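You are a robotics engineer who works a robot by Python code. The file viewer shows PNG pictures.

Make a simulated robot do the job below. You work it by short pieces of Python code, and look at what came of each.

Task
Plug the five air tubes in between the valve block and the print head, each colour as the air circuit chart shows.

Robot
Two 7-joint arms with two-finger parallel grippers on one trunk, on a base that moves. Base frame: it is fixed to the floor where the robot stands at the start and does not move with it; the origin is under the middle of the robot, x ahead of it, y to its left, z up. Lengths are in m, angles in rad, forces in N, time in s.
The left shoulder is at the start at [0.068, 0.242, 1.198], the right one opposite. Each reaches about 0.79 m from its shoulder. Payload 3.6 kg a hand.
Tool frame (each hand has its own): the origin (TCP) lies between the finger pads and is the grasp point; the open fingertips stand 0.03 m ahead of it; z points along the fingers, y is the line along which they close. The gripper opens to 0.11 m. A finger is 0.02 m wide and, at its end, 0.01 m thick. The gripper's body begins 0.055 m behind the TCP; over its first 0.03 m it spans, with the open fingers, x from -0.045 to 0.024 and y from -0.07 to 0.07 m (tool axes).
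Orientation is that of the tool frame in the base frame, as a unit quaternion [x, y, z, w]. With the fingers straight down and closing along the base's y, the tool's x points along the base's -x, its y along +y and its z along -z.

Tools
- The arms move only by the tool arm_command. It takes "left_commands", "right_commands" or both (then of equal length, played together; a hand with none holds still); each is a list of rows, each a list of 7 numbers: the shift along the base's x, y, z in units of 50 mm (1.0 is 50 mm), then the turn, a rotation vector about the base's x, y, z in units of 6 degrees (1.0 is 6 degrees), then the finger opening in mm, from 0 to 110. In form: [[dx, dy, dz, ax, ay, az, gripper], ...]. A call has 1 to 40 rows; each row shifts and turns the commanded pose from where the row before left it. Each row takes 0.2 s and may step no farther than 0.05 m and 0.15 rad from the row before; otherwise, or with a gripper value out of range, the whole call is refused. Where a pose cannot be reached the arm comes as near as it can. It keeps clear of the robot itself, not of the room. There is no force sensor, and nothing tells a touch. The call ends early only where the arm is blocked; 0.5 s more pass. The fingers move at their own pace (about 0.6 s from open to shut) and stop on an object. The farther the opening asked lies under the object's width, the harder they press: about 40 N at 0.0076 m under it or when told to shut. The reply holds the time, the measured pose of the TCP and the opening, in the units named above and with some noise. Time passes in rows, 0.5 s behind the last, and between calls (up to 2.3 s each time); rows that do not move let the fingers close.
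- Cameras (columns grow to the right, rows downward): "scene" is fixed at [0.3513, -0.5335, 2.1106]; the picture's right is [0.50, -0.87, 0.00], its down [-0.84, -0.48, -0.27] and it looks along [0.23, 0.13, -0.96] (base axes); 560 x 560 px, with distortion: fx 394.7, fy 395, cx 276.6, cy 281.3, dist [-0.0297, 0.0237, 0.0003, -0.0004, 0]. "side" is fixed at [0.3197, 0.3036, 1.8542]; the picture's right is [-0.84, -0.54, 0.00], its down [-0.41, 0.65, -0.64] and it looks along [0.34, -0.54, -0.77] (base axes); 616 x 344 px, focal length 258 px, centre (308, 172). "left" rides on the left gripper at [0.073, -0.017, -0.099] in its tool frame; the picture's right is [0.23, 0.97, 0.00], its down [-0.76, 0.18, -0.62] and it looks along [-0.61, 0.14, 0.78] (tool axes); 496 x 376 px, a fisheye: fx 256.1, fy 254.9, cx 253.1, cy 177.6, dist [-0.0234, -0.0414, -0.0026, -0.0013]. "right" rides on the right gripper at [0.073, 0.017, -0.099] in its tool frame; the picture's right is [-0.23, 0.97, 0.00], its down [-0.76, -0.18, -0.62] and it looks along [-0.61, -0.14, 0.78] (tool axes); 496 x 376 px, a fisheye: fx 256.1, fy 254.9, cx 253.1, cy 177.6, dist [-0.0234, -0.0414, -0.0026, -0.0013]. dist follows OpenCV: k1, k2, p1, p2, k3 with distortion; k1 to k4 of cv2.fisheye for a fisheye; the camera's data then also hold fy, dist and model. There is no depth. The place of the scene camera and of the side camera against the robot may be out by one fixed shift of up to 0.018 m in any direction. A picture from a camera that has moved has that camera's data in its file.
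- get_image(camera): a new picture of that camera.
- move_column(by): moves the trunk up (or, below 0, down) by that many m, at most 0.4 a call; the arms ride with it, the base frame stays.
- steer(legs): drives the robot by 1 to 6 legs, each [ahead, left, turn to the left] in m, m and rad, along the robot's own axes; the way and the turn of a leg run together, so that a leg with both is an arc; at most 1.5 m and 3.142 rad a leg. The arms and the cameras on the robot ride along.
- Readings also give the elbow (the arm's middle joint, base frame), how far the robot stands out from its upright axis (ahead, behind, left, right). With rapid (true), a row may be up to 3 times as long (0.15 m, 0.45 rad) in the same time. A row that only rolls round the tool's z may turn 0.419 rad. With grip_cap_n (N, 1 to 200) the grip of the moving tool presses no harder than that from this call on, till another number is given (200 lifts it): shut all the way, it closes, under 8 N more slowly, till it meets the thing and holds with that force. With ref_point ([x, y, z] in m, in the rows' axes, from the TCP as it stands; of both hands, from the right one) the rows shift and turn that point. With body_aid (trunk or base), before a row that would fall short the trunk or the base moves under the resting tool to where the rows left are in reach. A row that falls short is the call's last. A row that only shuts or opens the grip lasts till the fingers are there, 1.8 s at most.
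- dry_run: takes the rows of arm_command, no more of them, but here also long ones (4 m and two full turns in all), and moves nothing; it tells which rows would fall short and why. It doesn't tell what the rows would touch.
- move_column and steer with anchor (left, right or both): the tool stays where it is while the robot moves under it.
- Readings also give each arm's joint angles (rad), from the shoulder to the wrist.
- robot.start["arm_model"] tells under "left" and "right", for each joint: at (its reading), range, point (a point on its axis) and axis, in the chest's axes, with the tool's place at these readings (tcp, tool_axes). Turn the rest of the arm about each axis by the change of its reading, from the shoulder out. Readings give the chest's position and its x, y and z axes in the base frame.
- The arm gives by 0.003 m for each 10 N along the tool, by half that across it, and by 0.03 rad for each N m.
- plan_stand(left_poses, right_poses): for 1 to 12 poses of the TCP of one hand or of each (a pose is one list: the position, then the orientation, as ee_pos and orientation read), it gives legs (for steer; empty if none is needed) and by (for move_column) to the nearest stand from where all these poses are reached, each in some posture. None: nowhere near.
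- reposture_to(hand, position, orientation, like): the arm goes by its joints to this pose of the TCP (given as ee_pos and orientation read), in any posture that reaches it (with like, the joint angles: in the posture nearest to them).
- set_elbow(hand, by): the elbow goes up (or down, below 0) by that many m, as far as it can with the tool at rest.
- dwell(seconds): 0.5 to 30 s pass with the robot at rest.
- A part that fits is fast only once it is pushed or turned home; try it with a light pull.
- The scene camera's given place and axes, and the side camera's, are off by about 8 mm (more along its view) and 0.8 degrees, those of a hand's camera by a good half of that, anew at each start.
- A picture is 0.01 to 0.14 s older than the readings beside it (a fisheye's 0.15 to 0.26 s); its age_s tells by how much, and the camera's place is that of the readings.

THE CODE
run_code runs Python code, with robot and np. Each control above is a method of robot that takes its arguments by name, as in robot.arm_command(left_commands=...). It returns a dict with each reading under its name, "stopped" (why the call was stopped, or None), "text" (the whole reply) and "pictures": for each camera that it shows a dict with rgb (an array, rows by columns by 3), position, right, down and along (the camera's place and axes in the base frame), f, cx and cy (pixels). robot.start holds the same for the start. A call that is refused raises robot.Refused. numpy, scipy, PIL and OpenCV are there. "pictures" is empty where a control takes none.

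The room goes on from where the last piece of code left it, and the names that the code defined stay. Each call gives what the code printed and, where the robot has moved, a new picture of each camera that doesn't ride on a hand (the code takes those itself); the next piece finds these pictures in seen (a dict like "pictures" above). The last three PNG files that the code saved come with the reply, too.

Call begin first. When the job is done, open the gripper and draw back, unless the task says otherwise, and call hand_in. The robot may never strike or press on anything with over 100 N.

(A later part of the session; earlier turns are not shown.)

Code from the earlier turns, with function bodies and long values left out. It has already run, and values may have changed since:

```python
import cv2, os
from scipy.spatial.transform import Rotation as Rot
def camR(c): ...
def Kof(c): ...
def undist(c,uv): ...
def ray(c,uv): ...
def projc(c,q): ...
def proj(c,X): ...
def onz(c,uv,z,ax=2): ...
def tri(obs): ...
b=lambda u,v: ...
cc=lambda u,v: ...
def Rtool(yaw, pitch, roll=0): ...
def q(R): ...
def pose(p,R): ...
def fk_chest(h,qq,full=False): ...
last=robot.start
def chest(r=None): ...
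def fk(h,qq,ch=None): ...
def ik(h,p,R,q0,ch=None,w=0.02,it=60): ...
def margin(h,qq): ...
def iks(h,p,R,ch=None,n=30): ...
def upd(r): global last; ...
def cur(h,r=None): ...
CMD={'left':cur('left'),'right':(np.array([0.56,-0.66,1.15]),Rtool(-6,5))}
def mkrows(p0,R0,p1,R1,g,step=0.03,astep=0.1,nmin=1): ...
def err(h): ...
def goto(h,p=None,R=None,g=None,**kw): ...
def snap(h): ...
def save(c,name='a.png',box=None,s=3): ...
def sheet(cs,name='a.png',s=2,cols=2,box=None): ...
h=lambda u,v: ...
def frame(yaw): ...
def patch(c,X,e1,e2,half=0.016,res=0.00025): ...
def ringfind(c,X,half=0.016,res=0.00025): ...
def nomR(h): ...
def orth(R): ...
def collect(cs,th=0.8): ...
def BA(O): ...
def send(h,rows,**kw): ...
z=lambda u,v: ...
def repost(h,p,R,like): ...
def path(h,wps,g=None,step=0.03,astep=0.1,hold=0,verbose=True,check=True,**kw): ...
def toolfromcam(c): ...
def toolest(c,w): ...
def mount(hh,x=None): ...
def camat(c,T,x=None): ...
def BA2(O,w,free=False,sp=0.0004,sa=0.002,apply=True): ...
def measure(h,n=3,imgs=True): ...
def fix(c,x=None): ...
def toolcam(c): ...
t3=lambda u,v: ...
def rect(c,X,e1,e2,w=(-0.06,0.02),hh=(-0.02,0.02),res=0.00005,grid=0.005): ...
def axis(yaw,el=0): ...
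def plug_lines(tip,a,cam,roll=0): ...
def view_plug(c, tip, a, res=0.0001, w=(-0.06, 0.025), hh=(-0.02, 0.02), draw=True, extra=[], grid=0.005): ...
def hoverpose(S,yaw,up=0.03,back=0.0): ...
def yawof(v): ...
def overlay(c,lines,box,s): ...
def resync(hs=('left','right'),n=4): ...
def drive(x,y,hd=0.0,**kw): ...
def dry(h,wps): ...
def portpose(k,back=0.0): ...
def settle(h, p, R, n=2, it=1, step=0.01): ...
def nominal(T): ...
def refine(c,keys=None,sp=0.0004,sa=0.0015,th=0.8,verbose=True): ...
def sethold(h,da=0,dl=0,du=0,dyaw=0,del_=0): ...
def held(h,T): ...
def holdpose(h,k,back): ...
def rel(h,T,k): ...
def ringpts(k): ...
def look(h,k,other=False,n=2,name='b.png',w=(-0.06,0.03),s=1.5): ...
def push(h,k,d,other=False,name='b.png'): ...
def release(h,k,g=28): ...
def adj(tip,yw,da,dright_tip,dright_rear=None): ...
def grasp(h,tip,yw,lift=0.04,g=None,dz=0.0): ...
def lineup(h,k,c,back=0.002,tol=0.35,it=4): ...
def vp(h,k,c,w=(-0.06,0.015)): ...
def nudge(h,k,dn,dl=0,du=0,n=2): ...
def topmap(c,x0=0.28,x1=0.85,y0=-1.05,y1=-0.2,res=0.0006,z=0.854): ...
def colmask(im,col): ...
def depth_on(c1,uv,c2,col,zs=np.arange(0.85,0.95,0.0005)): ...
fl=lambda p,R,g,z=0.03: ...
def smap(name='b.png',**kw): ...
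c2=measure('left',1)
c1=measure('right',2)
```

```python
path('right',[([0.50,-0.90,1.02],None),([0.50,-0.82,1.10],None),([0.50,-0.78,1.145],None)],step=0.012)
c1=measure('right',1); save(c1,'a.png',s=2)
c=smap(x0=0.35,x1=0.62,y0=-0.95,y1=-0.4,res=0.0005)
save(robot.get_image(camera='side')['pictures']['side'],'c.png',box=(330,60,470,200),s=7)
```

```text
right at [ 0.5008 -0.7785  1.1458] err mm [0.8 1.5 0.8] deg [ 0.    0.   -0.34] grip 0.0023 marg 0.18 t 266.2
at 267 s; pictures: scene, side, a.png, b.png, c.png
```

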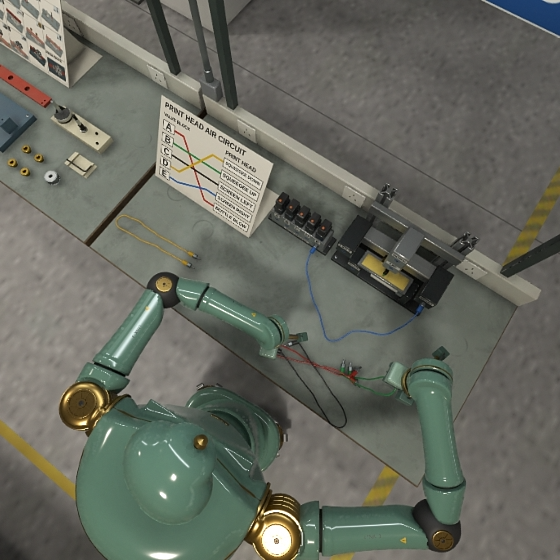

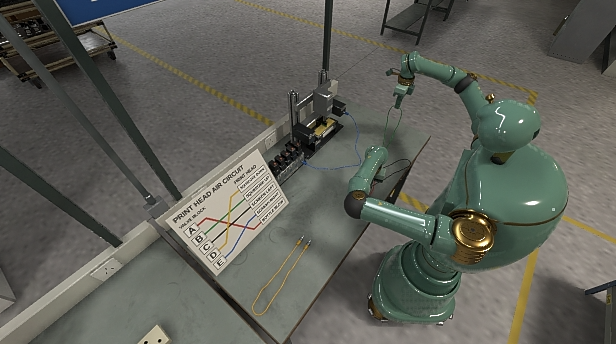

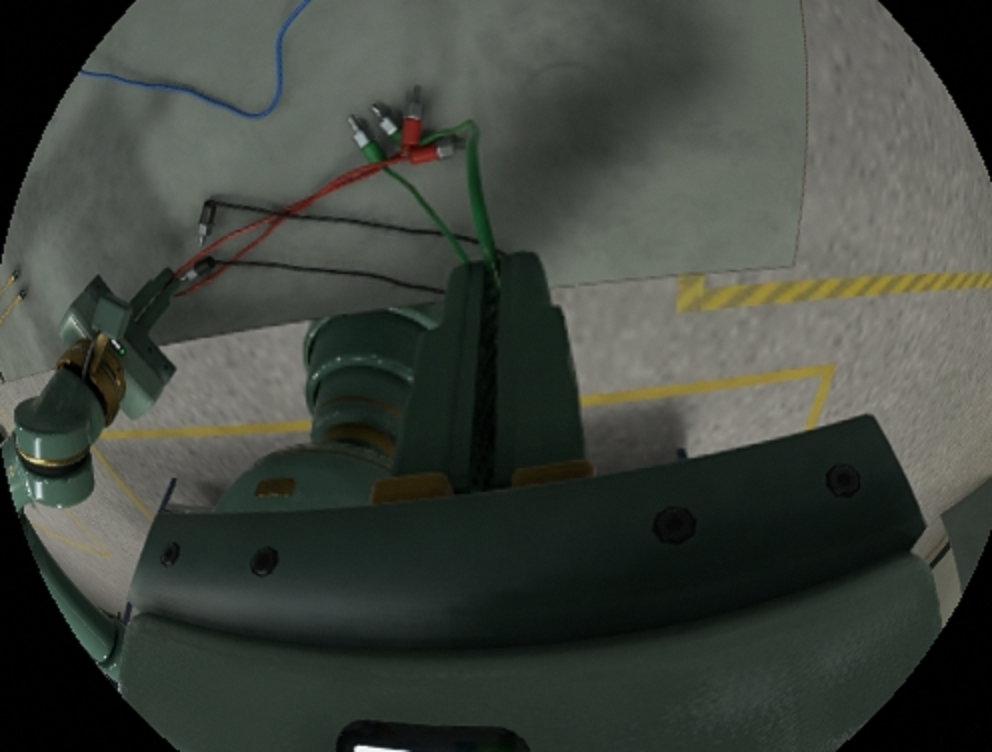

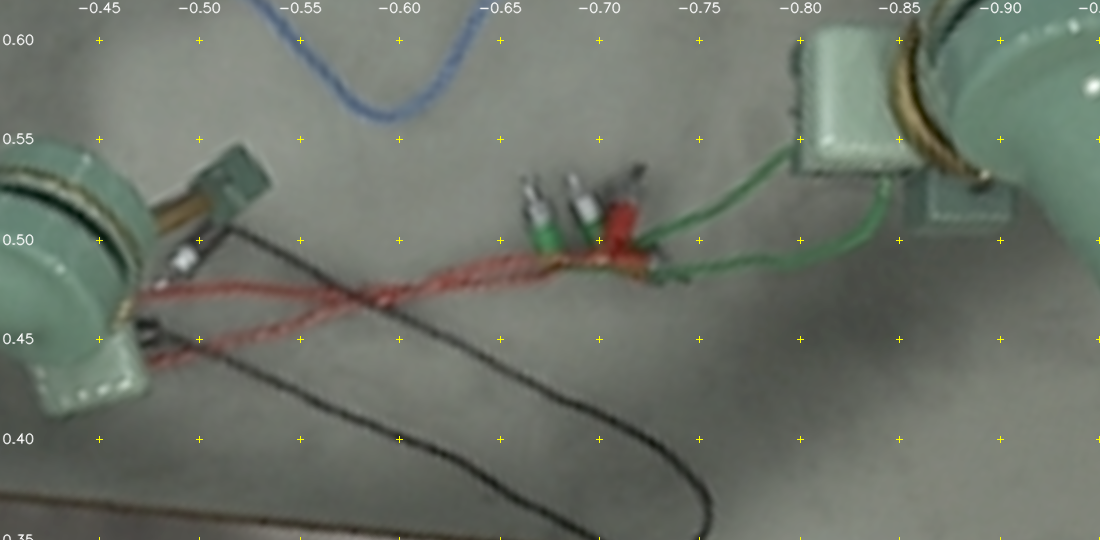

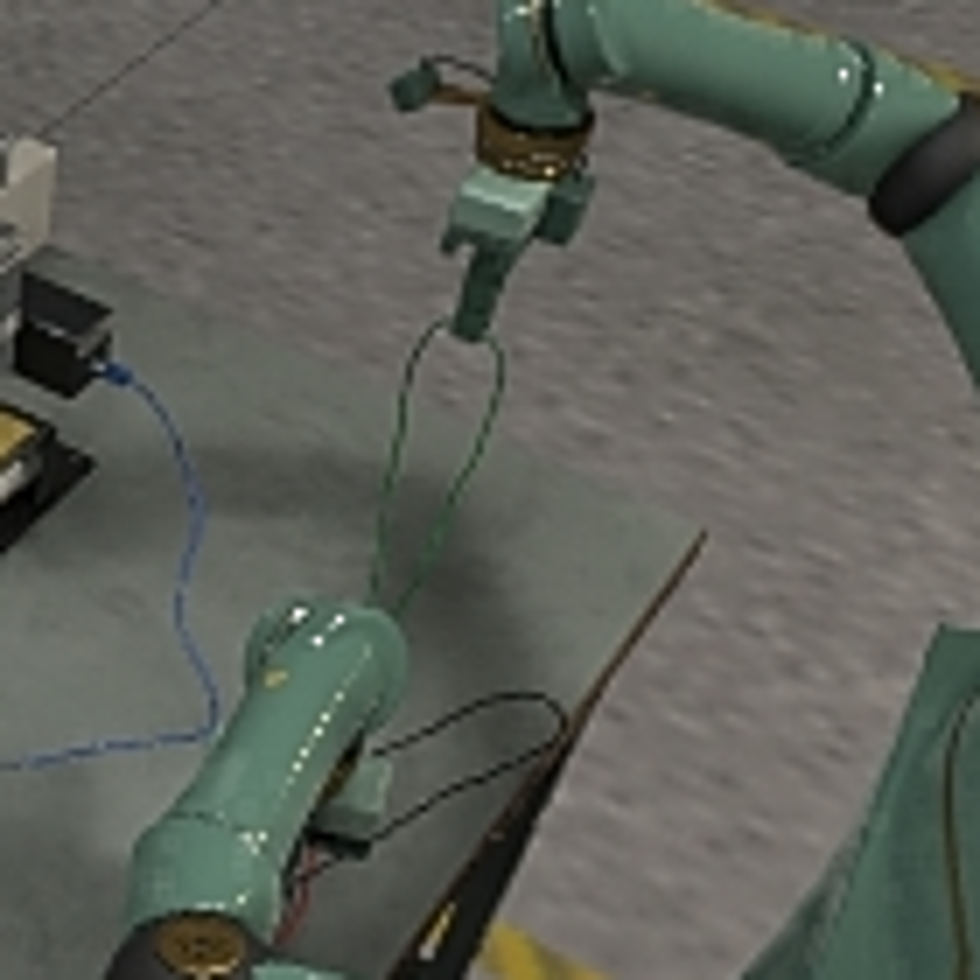

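```python
ims=[]
for z_ in [1.185,1.225]:
    goto('right',[0.50,-0.78,z_],step=0.008)
    c1=measure('right',1); ims.append(c1['rgb'][0:150,110:310])
    ims.append(cv2.resize(robot.get_image(camera='scene')['pictures']['scene']['rgb'][335:410,305:405],(200,150),interpolation=cv2.INTER_CUBIC))
sheet(ims,s=4)
```

```text
right at [ 0.4999 -0.779   1.1852] err mm [-0.1  1.   0.2] deg [ 0.    0.   -0.34] grip 0.0023 marg 0.09 t 268.1
right at [ 0.5001 -0.7791  1.2253] err mm [0.1 0.9 0.3] deg [ 0.    0.   -0.34] grip 0.0023 marg -0.0 t 270.2
at 271 s; pictures: scene, side, a.png
```

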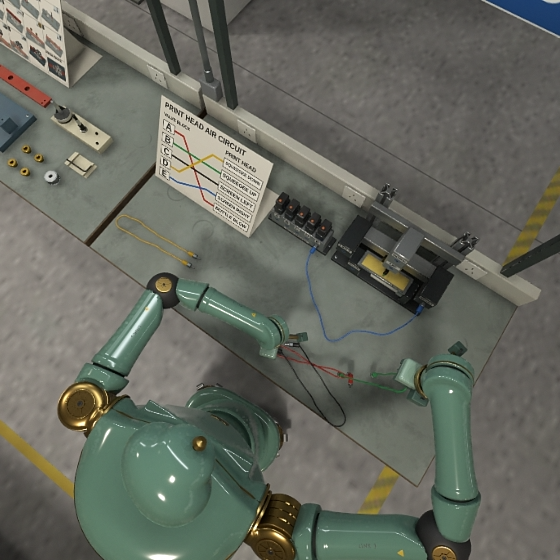

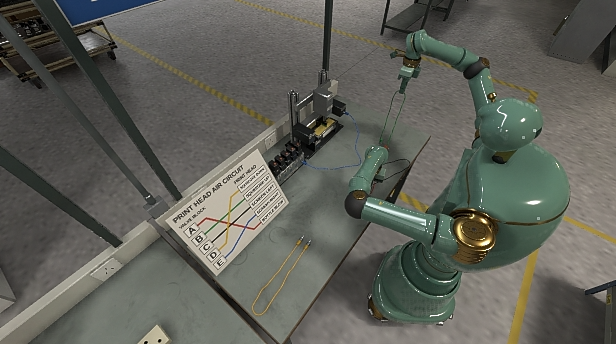

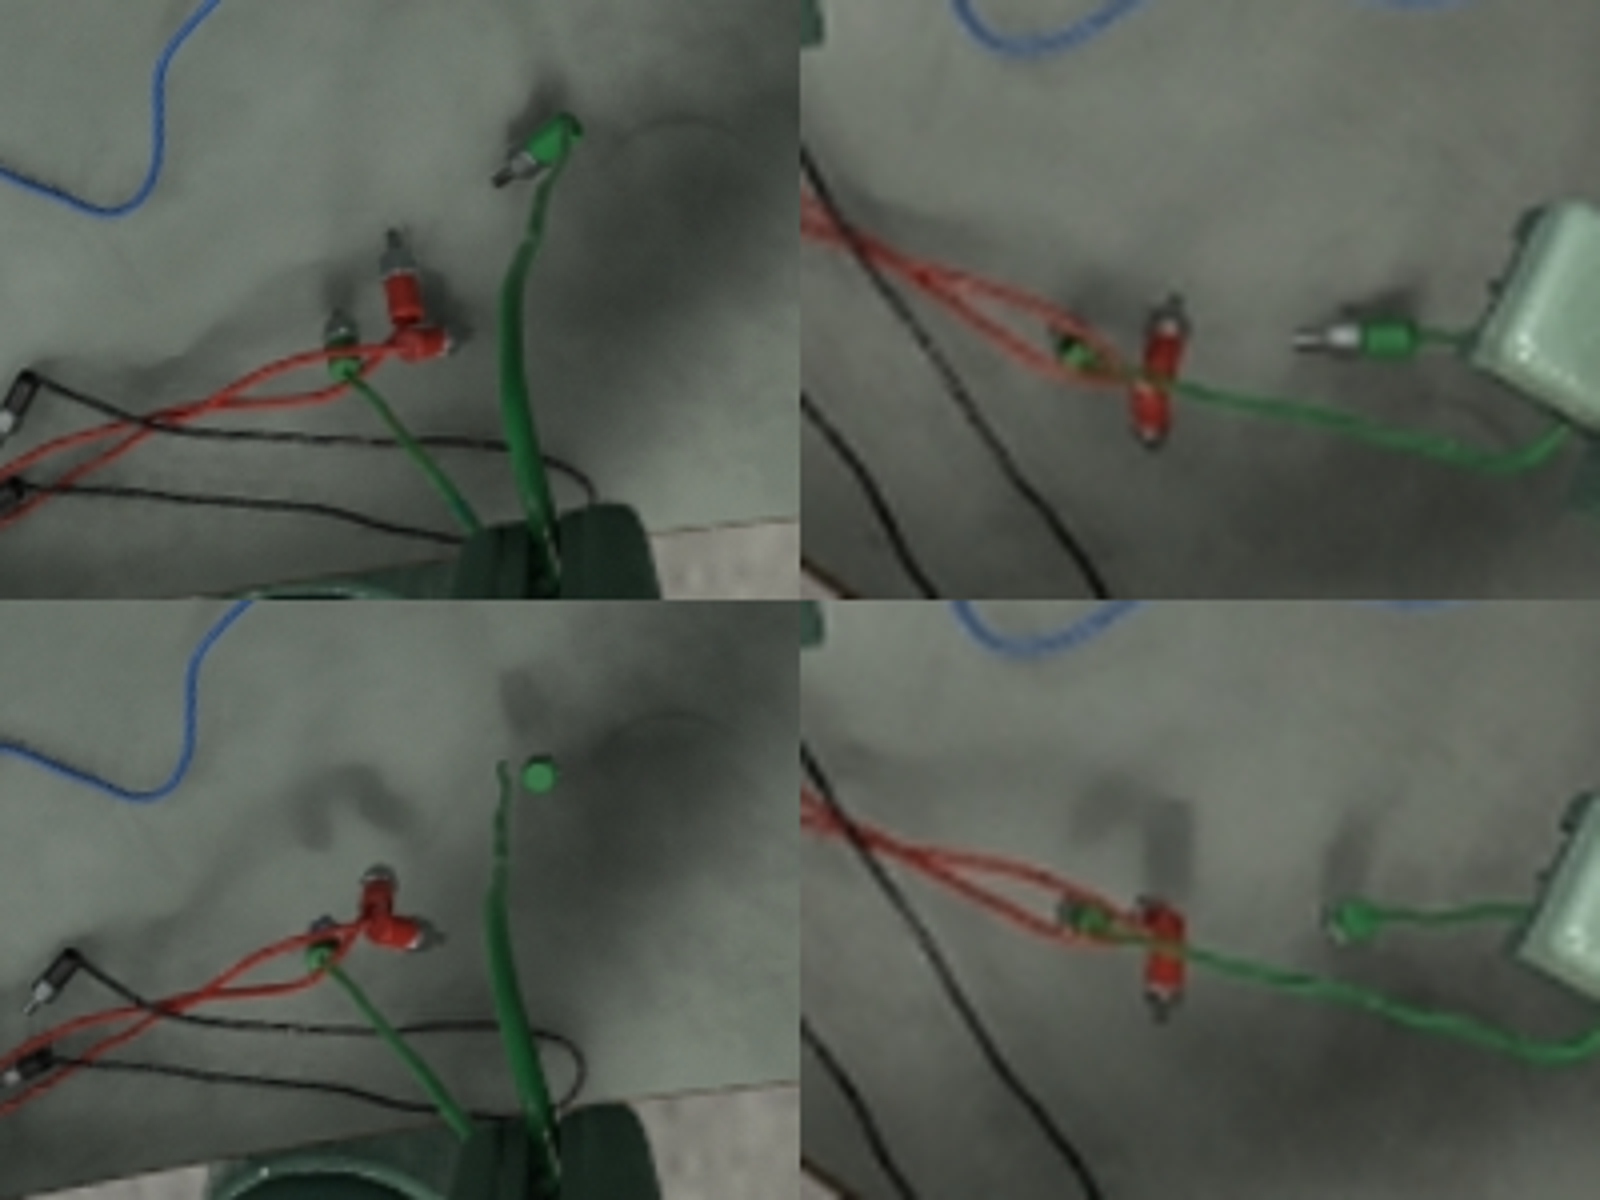

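```python
ims=[]
for i in range(2):
    upd(robot.dwell(seconds=1.0))
    c1=measure('right',1); ims.append(c1['rgb'][0:150,110:310])
    ims.append(cv2.resize(robot.get_image(camera='scene')['pictures']['scene']['rgb'][335:410,305:405],(200,150),interpolation=cv2.INTER_CUBIC))
sheet(ims,s=4); print(last['right_joint angles'])
```

```text
[2.353, 0.993, -1.791, 1.588, 2.862, -2.428, -1.592]
at 276 s; pictures: scene, side, a.png
```

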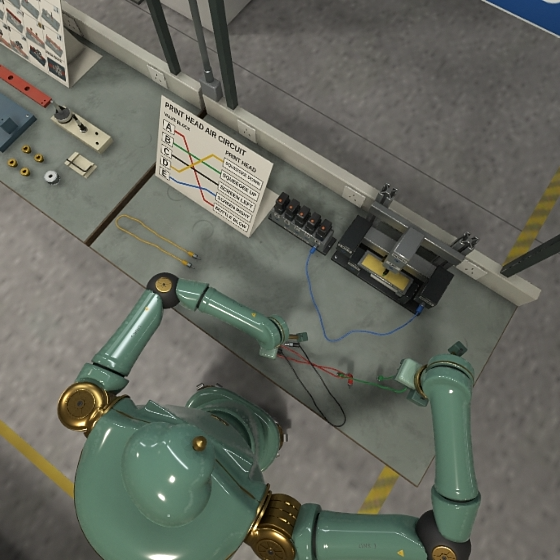

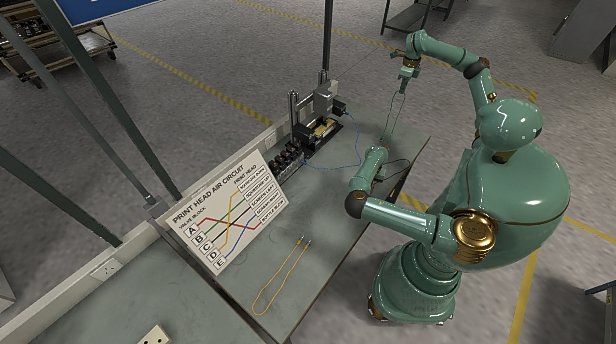

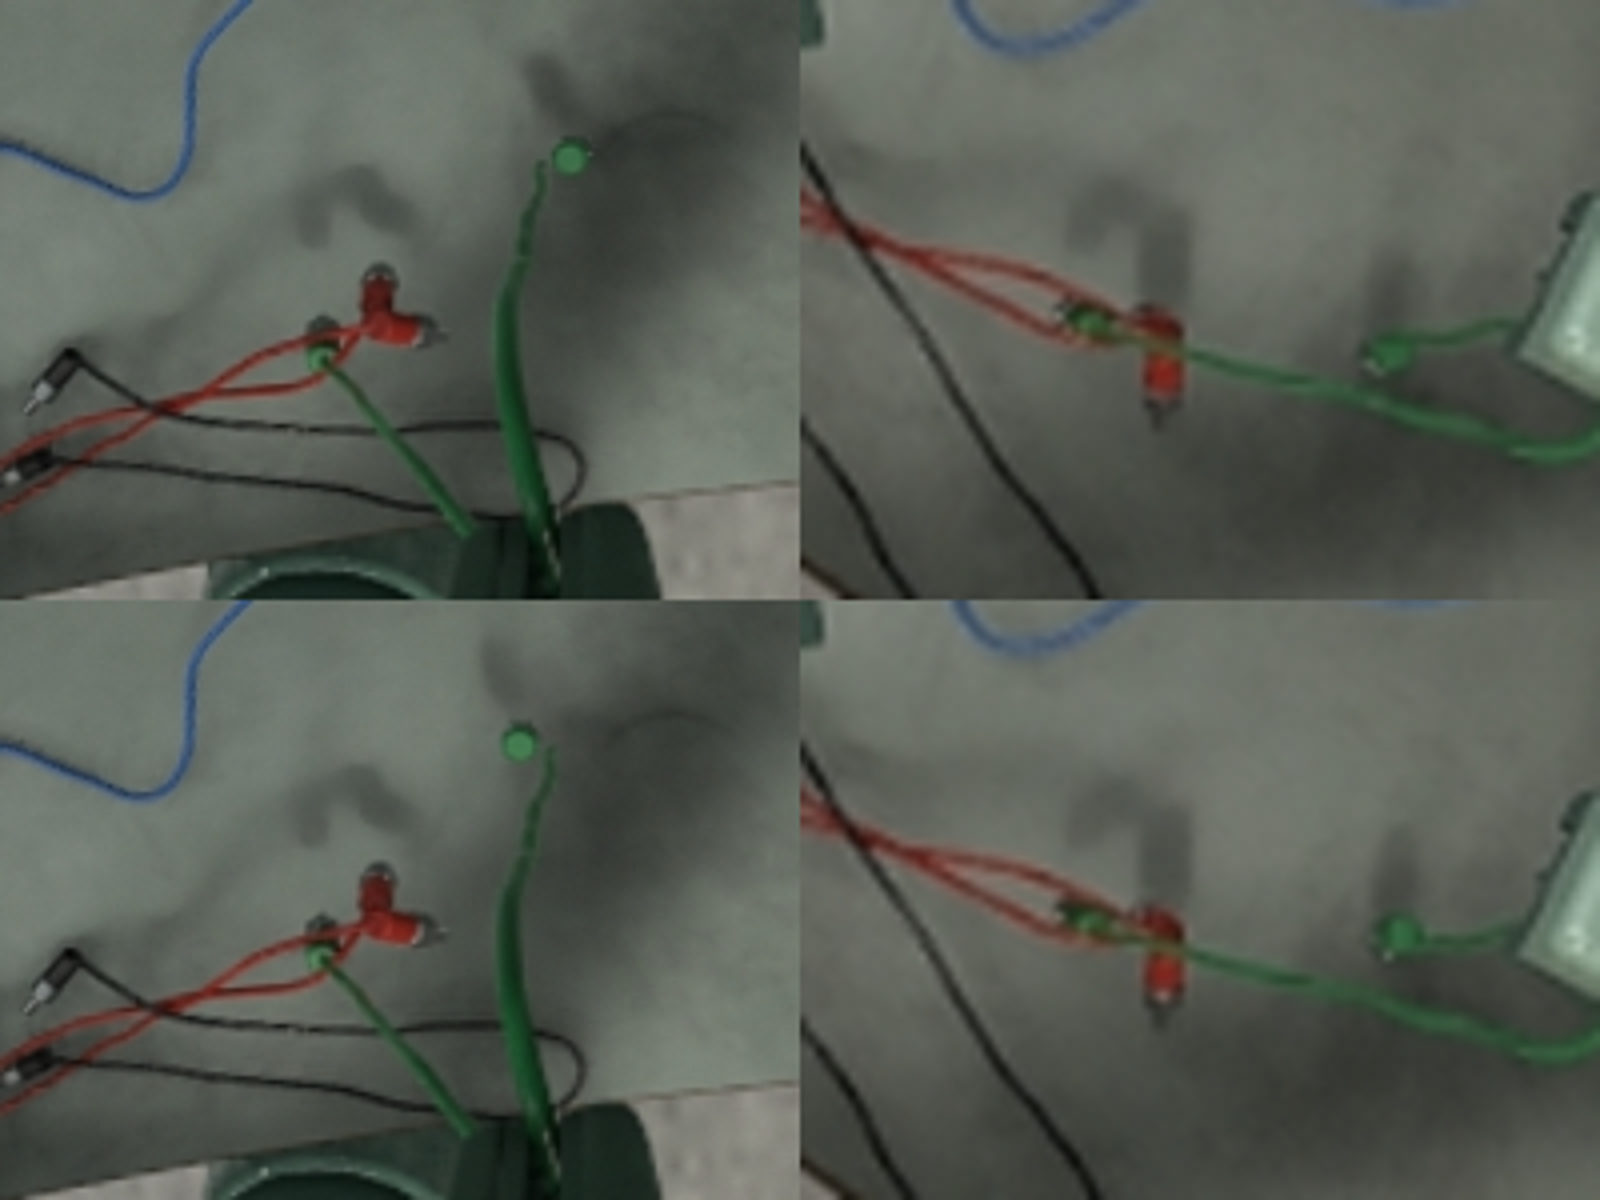

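```python
def two(box=(60,0,310,170)):
    c1=measure('right',1); a=c1['rgb'][box[1]:box[3],box[0]:box[2]]
    return [a,cv2.resize(robot.get_image(camera='scene')['pictures']['scene']['rgb'][330:415,305:430],(a.shape[1],a.shape[0]),interpolation=cv2.INTER_CUBIC)]
ims=[]
for p in [[0.47,-0.86,1.2],[0.47,-0.90,1.2]]:
    goto('right',p,step=0.006); ims+=two()
sheet(ims,s=3.2)
```

```text
right at [ 0.4715 -0.8576  1.1988] err mm [ 1.5  2.4 -1.2] deg [ 0.    0.   -0.34] grip 0.0026 marg 0.04 t 282.1
right at [ 0.4705 -0.8987  1.2005] err mm [0.5 1.3 0.5] deg [ 0.    0.   -0.34] grip 0.0026 marg 0.07 t 284.7
at 285 s; pictures: scene, side, a.png
```

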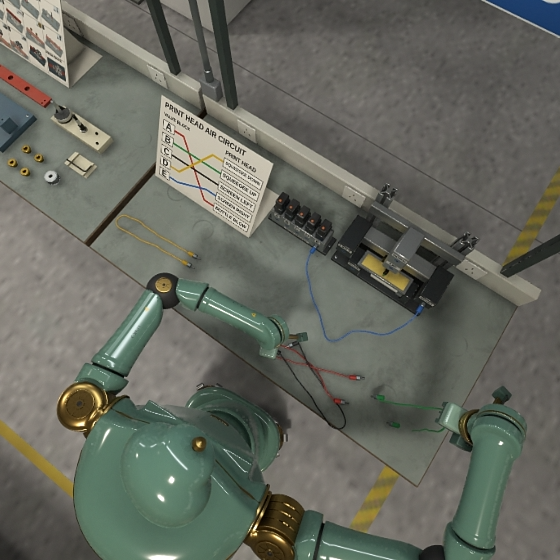

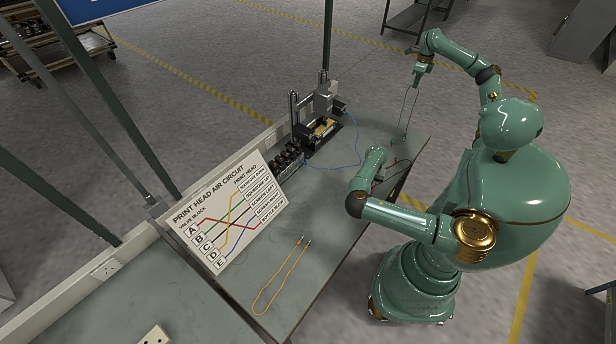

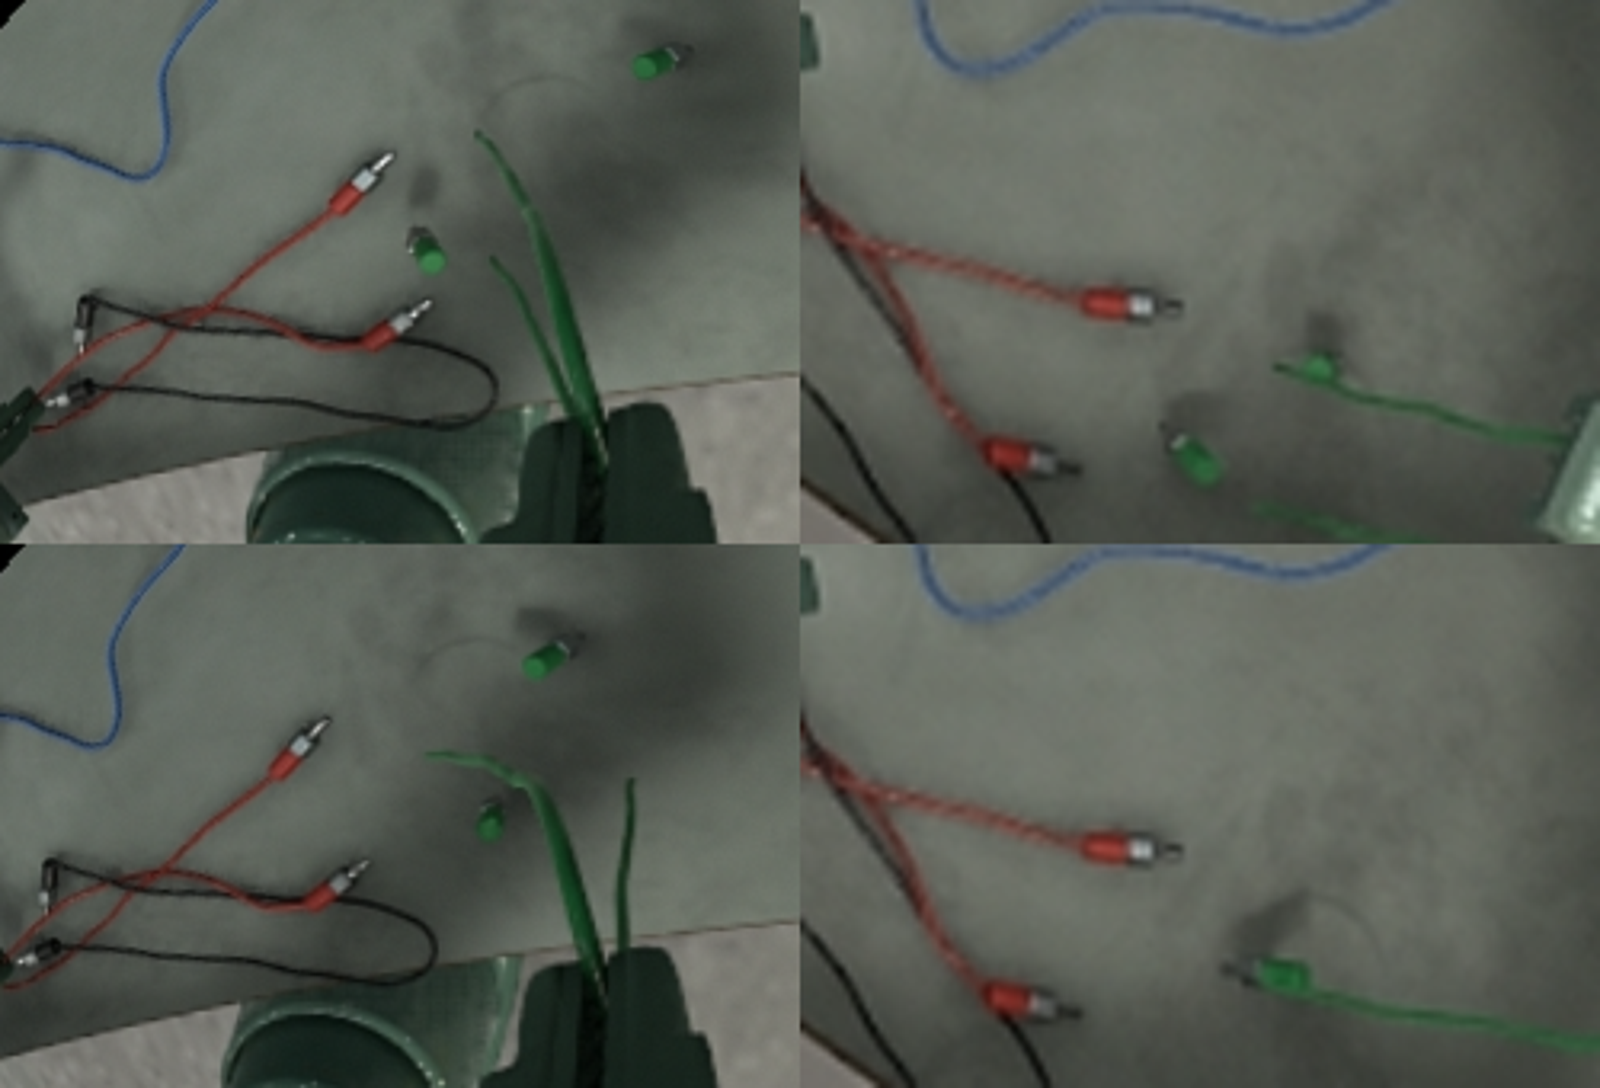

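```python
wp=[([0.52,-0.91,1.235],Rtool(-40,85)),([0.65,-0.92,1.235],Rtool(-80,85))]
print(dry('right',wp))
path('right',wp,step=0.01,astep=0.06)
upd(robot.dwell(seconds=6))
c1=measure('right',1); save(c1,'a.png',s=1.5); print(last['right_joint angles'])
```

```text
right hand would fall short: row 4 (row 4: the arm is stretched; short by 0.029 m and 0.157 rad; no clear posture reaches the last pose from here; it does with the base 0.1 m ahead and 0.0 to the left; it does with the tool turned by [0.087, -0.506, 0.052] rad about the base axes; with body_aid the robot looks for a place from which the rows are in reach)
right hand would fall short: row 23, 24, 25, 26 (row 23: the arm is stretched; short by 0.004 m and 0.017 rad; no clear posture reaches the last pose from here; it does with the base 0.1 m ahead and 0.0 to the left; it does with the tool turned by [0.087, -0.506, 0.052] rad about the base axes; with body_aid the robot looks for a place from which the rows are in reach)
Traceback (most recent call last):
  File "code58", line 4, in <module>
    path('right',wp,step=0.01,astep=0.06)
    ~~~~^^^^^^^^^^^^^^^^^^^^^^^^^^^^^^^^^
  File "code17", line 12, in path
    print(d['text']); raise RuntimeError('dry run')
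                      ^^^^^^^^^^^^^^^^^^^^^^^^^^^^^
RuntimeError: dry run
at 288 s; pictures: scene, side
```

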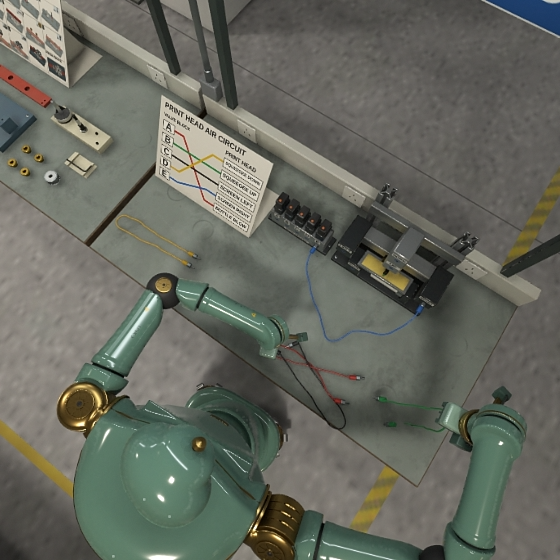

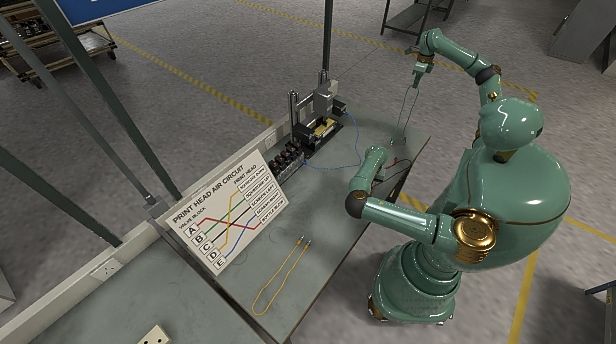

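```python
Ry=lambda d:Rot.from_euler('y',d,degrees=True).as_matrix()
Rg=Ry(-35)@Rtool(-80,90)
wp=[([0.53,-0.91,1.23],Ry(-20)@Rtool(-40,90)),([0.645,-0.91,1.23],Rg)]
print(dry('right',wp))
path('right',wp,step=0.01,astep=0.06)
upd(robot.dwell(seconds=6))
c1=measure('right',1); save(c1,'a.png',s=1.5); print(last['right_joint angles'])
```

```text
every row is in reach
right at [ 0.6456 -0.9096  1.2317] err mm [0.6 0.4 1.7] deg [ 0.33 -0.01 -0.2 ] grip 0.0026 marg 0.79 t 295.7
[2.178, 1.052, -1.696, 1.208, 2.061, -1.574, -1.119]
at 302 s; pictures: scene, side, a.png
```

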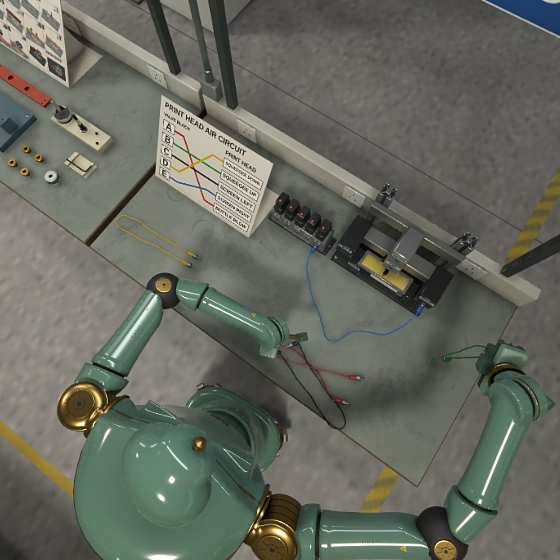

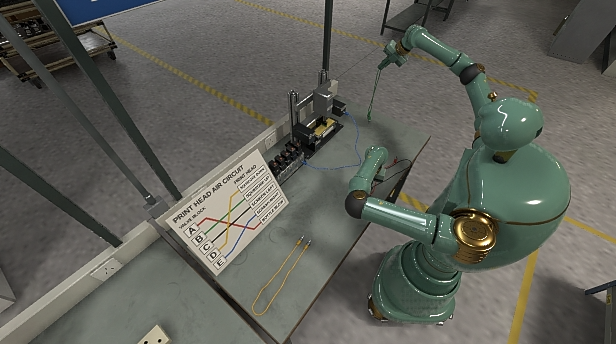

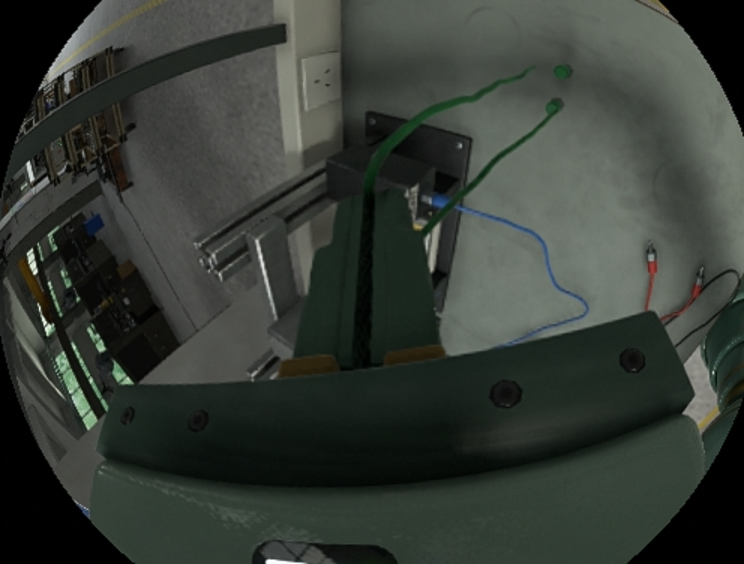

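```python
def pin(x,y,z,lean):
    R=Ry(-lean)@Rtool(-85,90); return np.array([x,y,z])-R@[0,0,0.028],R
wp=[pin(0.64,-0.91,1.175,35),pin(0.56,-0.91,1.13,30),pin(0.45,-0.91,1.06,20),pin(0.38,-0.91,0.96,10),pin(0.35,-0.91,0.864,5)]
print(dry('right',wp))
path('right',wp,step=0.015,astep=0.06)
c1=measure('right',1); save(c1,'a.png',s=1.5); smap();
```

```text
every row is in reach
right at [ 0.3486 -0.9077  0.8902] err mm [ 1.   2.3 -1.7] deg [ 0.16  0.06 -0.61] grip 0.0026 marg 0.4 t 311.6
at 312 s; pictures: scene, side, a.png, b.png
```

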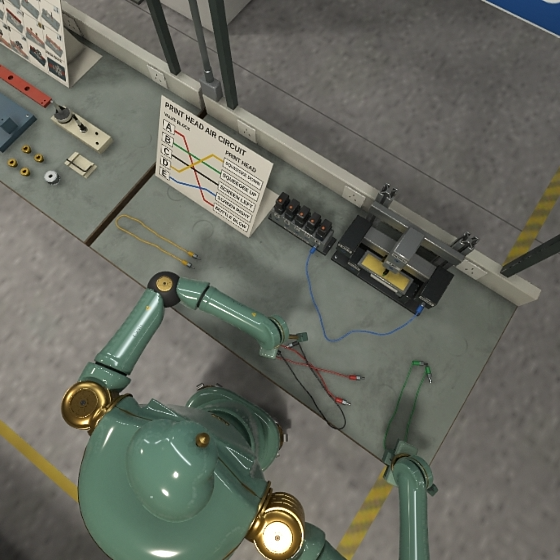

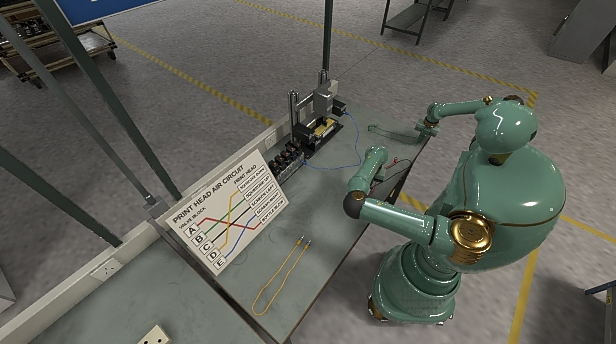

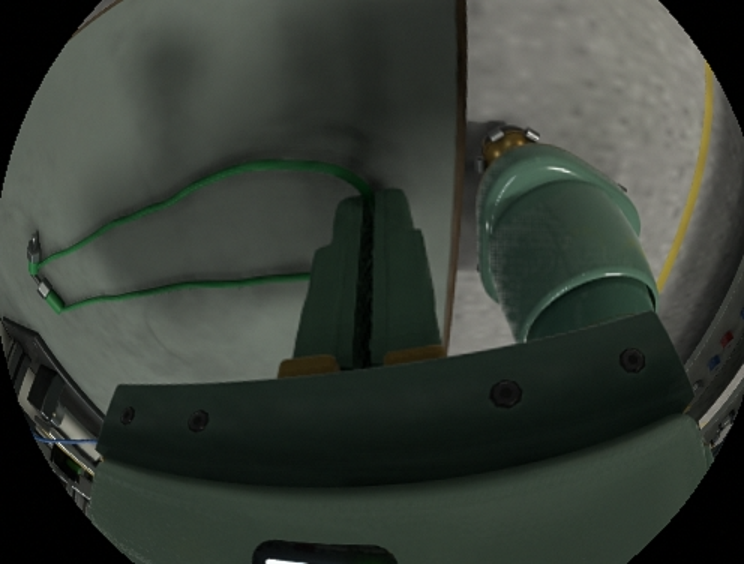

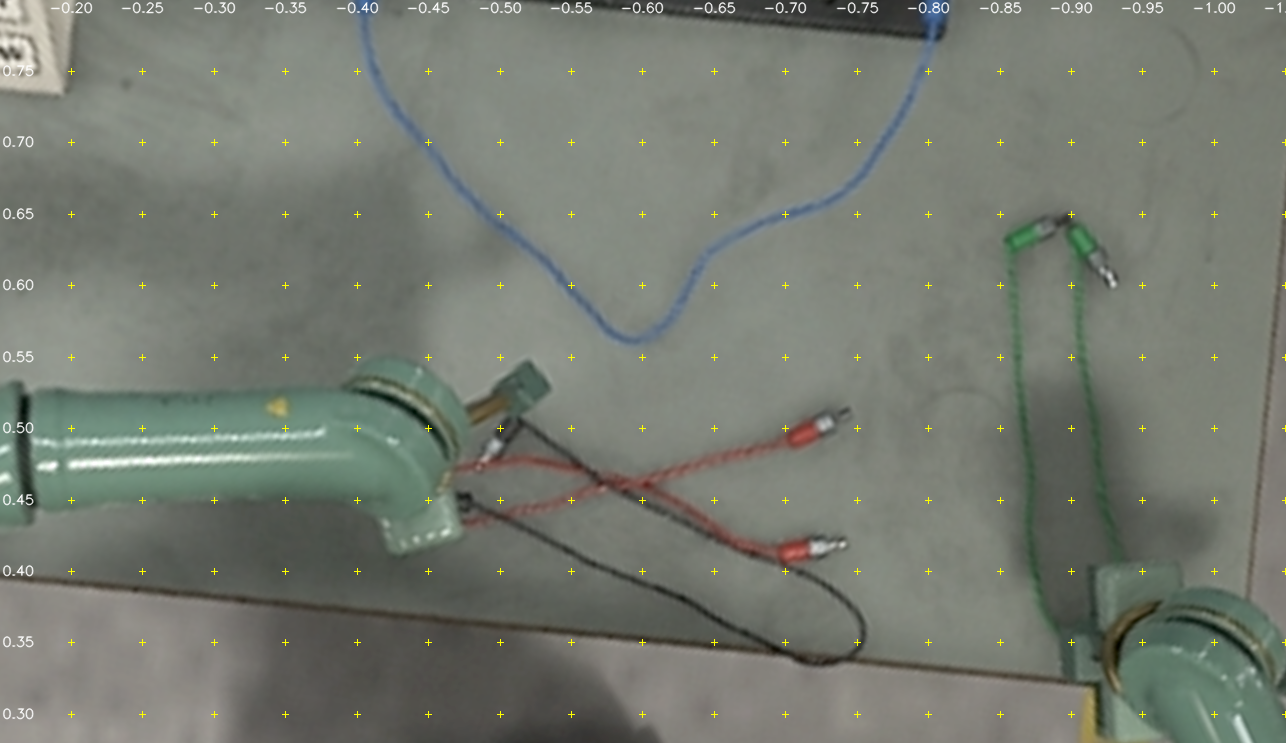

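```python
wp=[pin(0.25,-0.92,0.866,0)]
print(dry('right',wp))
path('right',wp,step=0.01,astep=0.06)
smap();
```

```text
every row is in reach
right at [ 0.25   -0.9192  0.8948] err mm [0.  0.8 0.8] deg [ 0.    0.   -0.54] grip 0.0026 marg 0.25 t 314.5
at 314 s; pictures: scene, side, b.png
```

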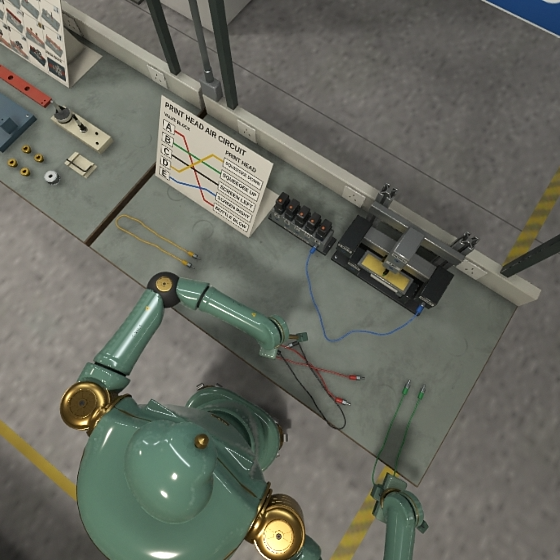

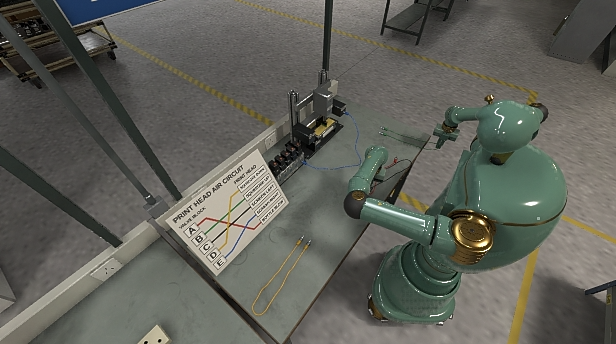

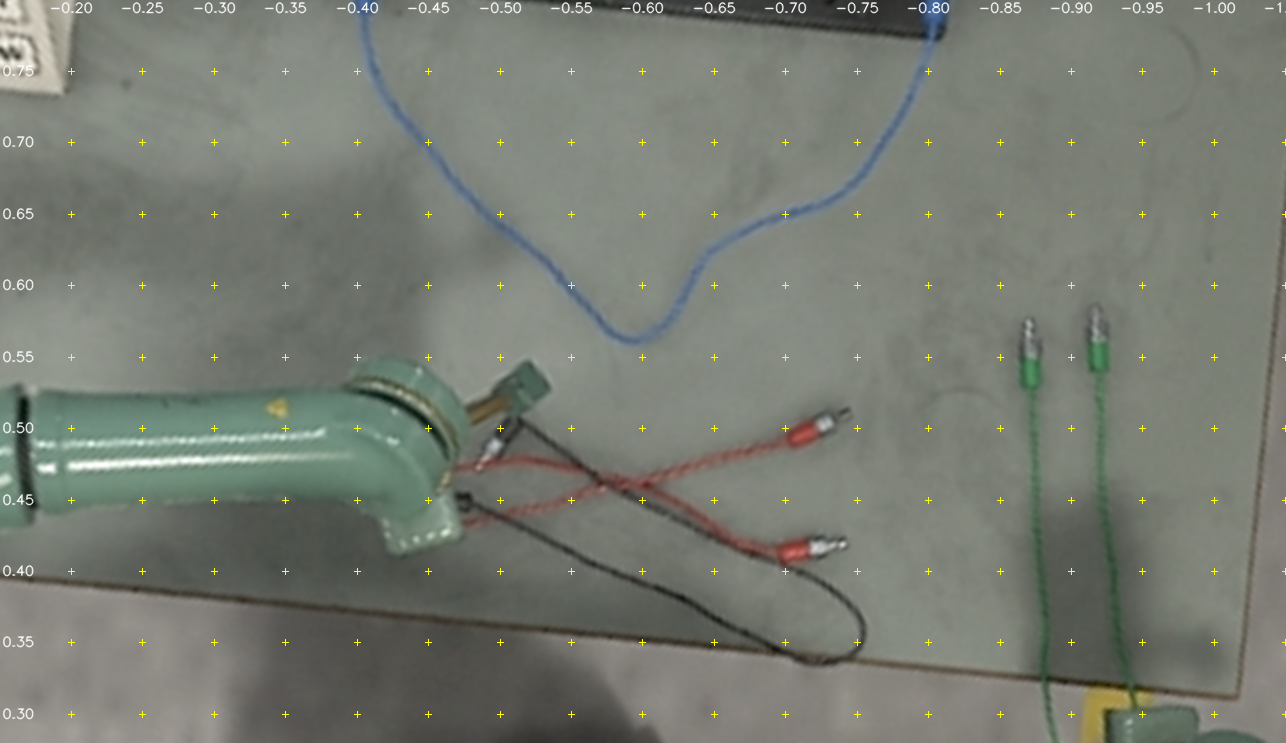

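```python
path('right',[pin(0.25,-0.92,0.856,0)],step=0.005)
goto('right',g=16,hold=2,check=False)
path('right',[pin(0.25,-0.92,0.93,0),([0.36,-0.76,0.99],Rtool(-10,85))],step=0.02)
cB=measure('right',2); save(cB,'a.png',s=2)
save(topmap(cB,x0=0.3,x1=0.56,y0=-0.82,y1=-0.40,res=0.0003),'b.png',s=1)
c=measure('left',1); save(c,'c.png',s=2,box=(130,0,450,220))
```

```text
right at [ 0.2506 -0.9182  0.8848] err mm [0.6 1.8 0.8] deg [ 0.    0.   -0.54] grip 0.0026 marg 0.27 t 315.1
right at [ 0.2506 -0.9181  0.885 ] err mm [0.6 1.9 1. ] deg [ 0.    0.   -0.54] grip 0.0155 marg 0.26 t 316.1
right at [ 0.3595 -0.7592  0.9922] err mm [-0.5  0.8  2.2] deg [-0.23  0.07 -0.46] grip 0.0155 marg 0.03 t 320.1
at 322 s; pictures: scene, side, a.png, b.png, c.png
```

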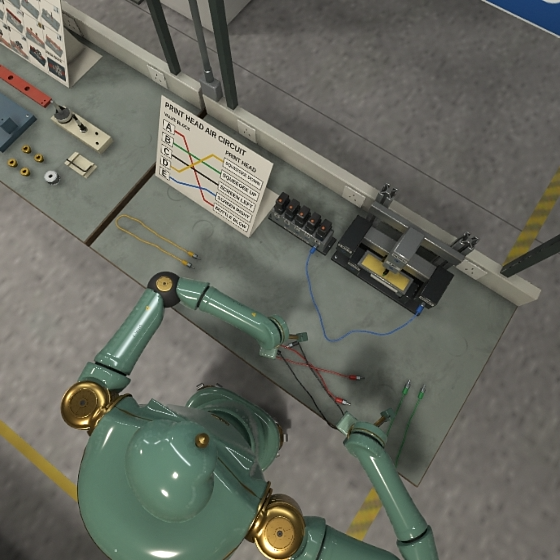

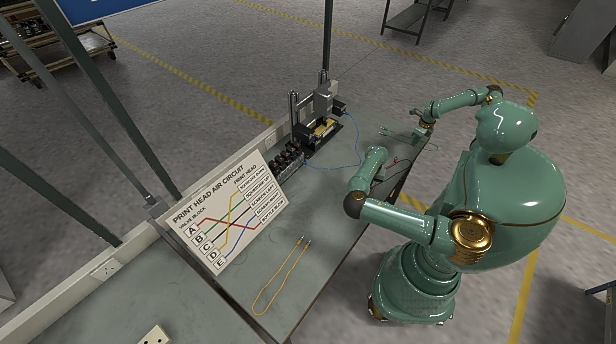

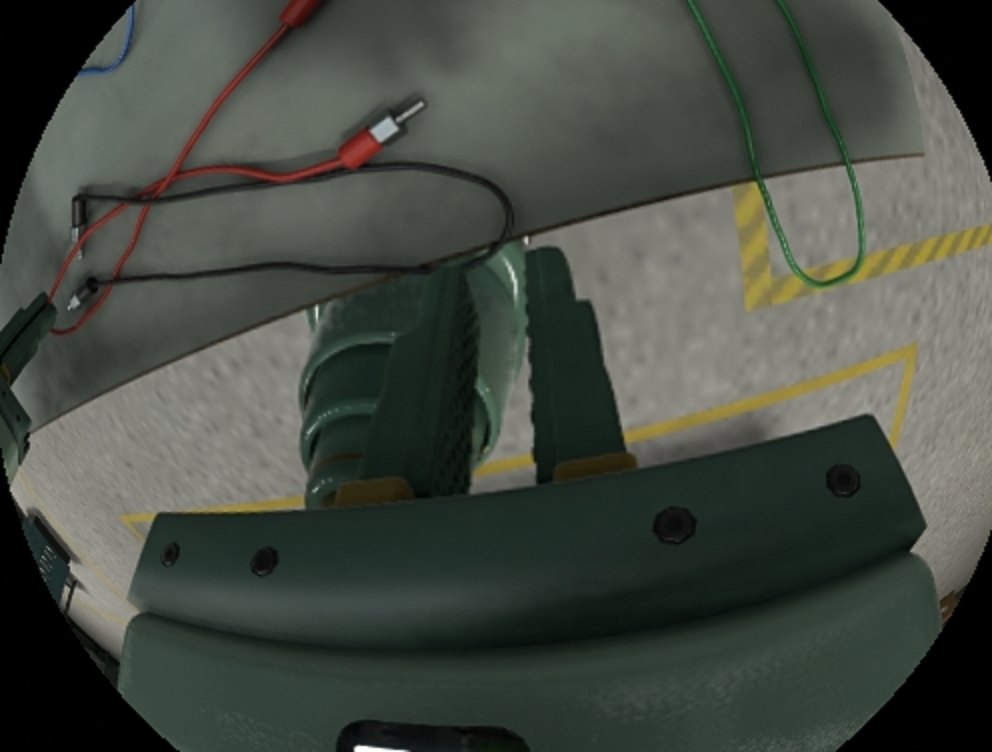

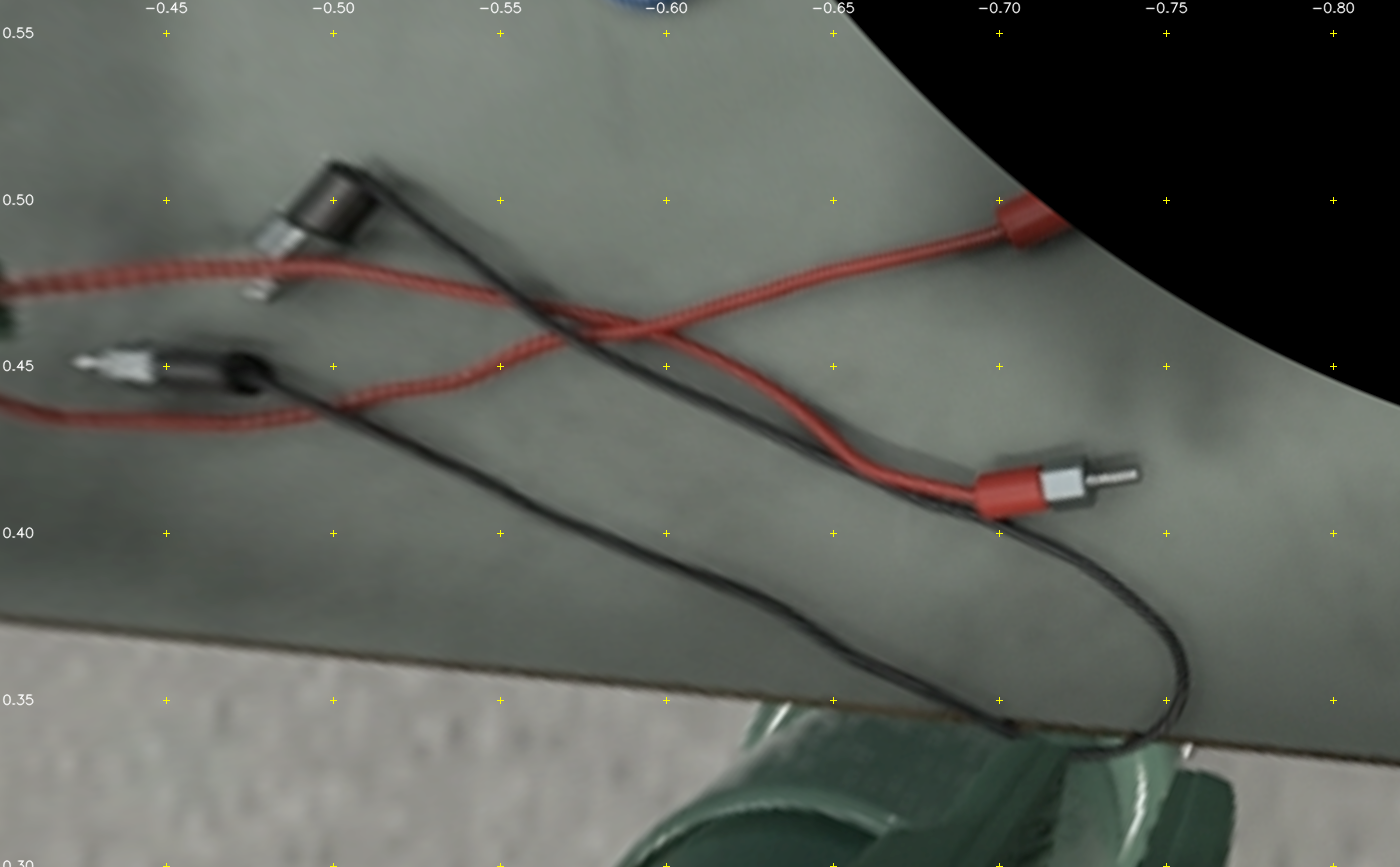

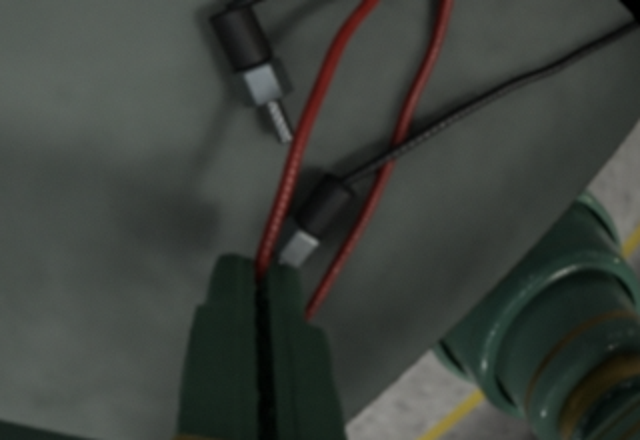

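```python
R=Rtool(-20,90); Xp=np.array([0.352,-0.7545,0.8512+0.03]); CMD['right']=cB['T']
goto('right',Xp+[0,0,0.025],R,g=18,step=0.02)
c=measure('right',2); CMD['right']=c['T']
def colmask(im,col):
    im=im.astype(int); r,g,b=im[...,0],im[...,1],im[...,2]
    return {'blue':(b-r>30)&(b-g>18),'red':(r-g>30),'green':(g-r>35)&(g-b>28),'yellow':(r-b>50)&(g-b>30),'black':(r+g+b<120)&(g-r<8)}[col]
for uv in [h(470,177),h(420,166),h(400,270)]: print(depth_on(cB,uv,c,'black',np.arange(0.845,0.88,0.0003)))
pts=[onz(cB,uv,0.853) for uv in [h(420,166),h(470,177),h(500,192),h(512,215),h(505,240),h(480,258),h(440,268)]]
save(overlay(c,fl(Xp,R,0.018)+[(np.array(pts),(255,0,255))],(130,40,380,250),4),'a.png',s=1)
```

```text
right at [ 0.3497 -0.7539  0.9052] err mm [-2.3  0.6 -1. ] deg [0.13 0.09 0.08] grip 0.0175 marg 0.13 t 323.1
(array([ 0.3761, -0.7453,  0.857 ]), np.float64(-2.7602506236292896))
(array([ 0.3917, -0.7277,  0.8615]), np.float64(-2.589631754158816))
(array([ 0.3462, -0.6899,  0.8525]), np.float64(-1.1800461613517086))
at 324 s; pictures: scene, side, a.png
```

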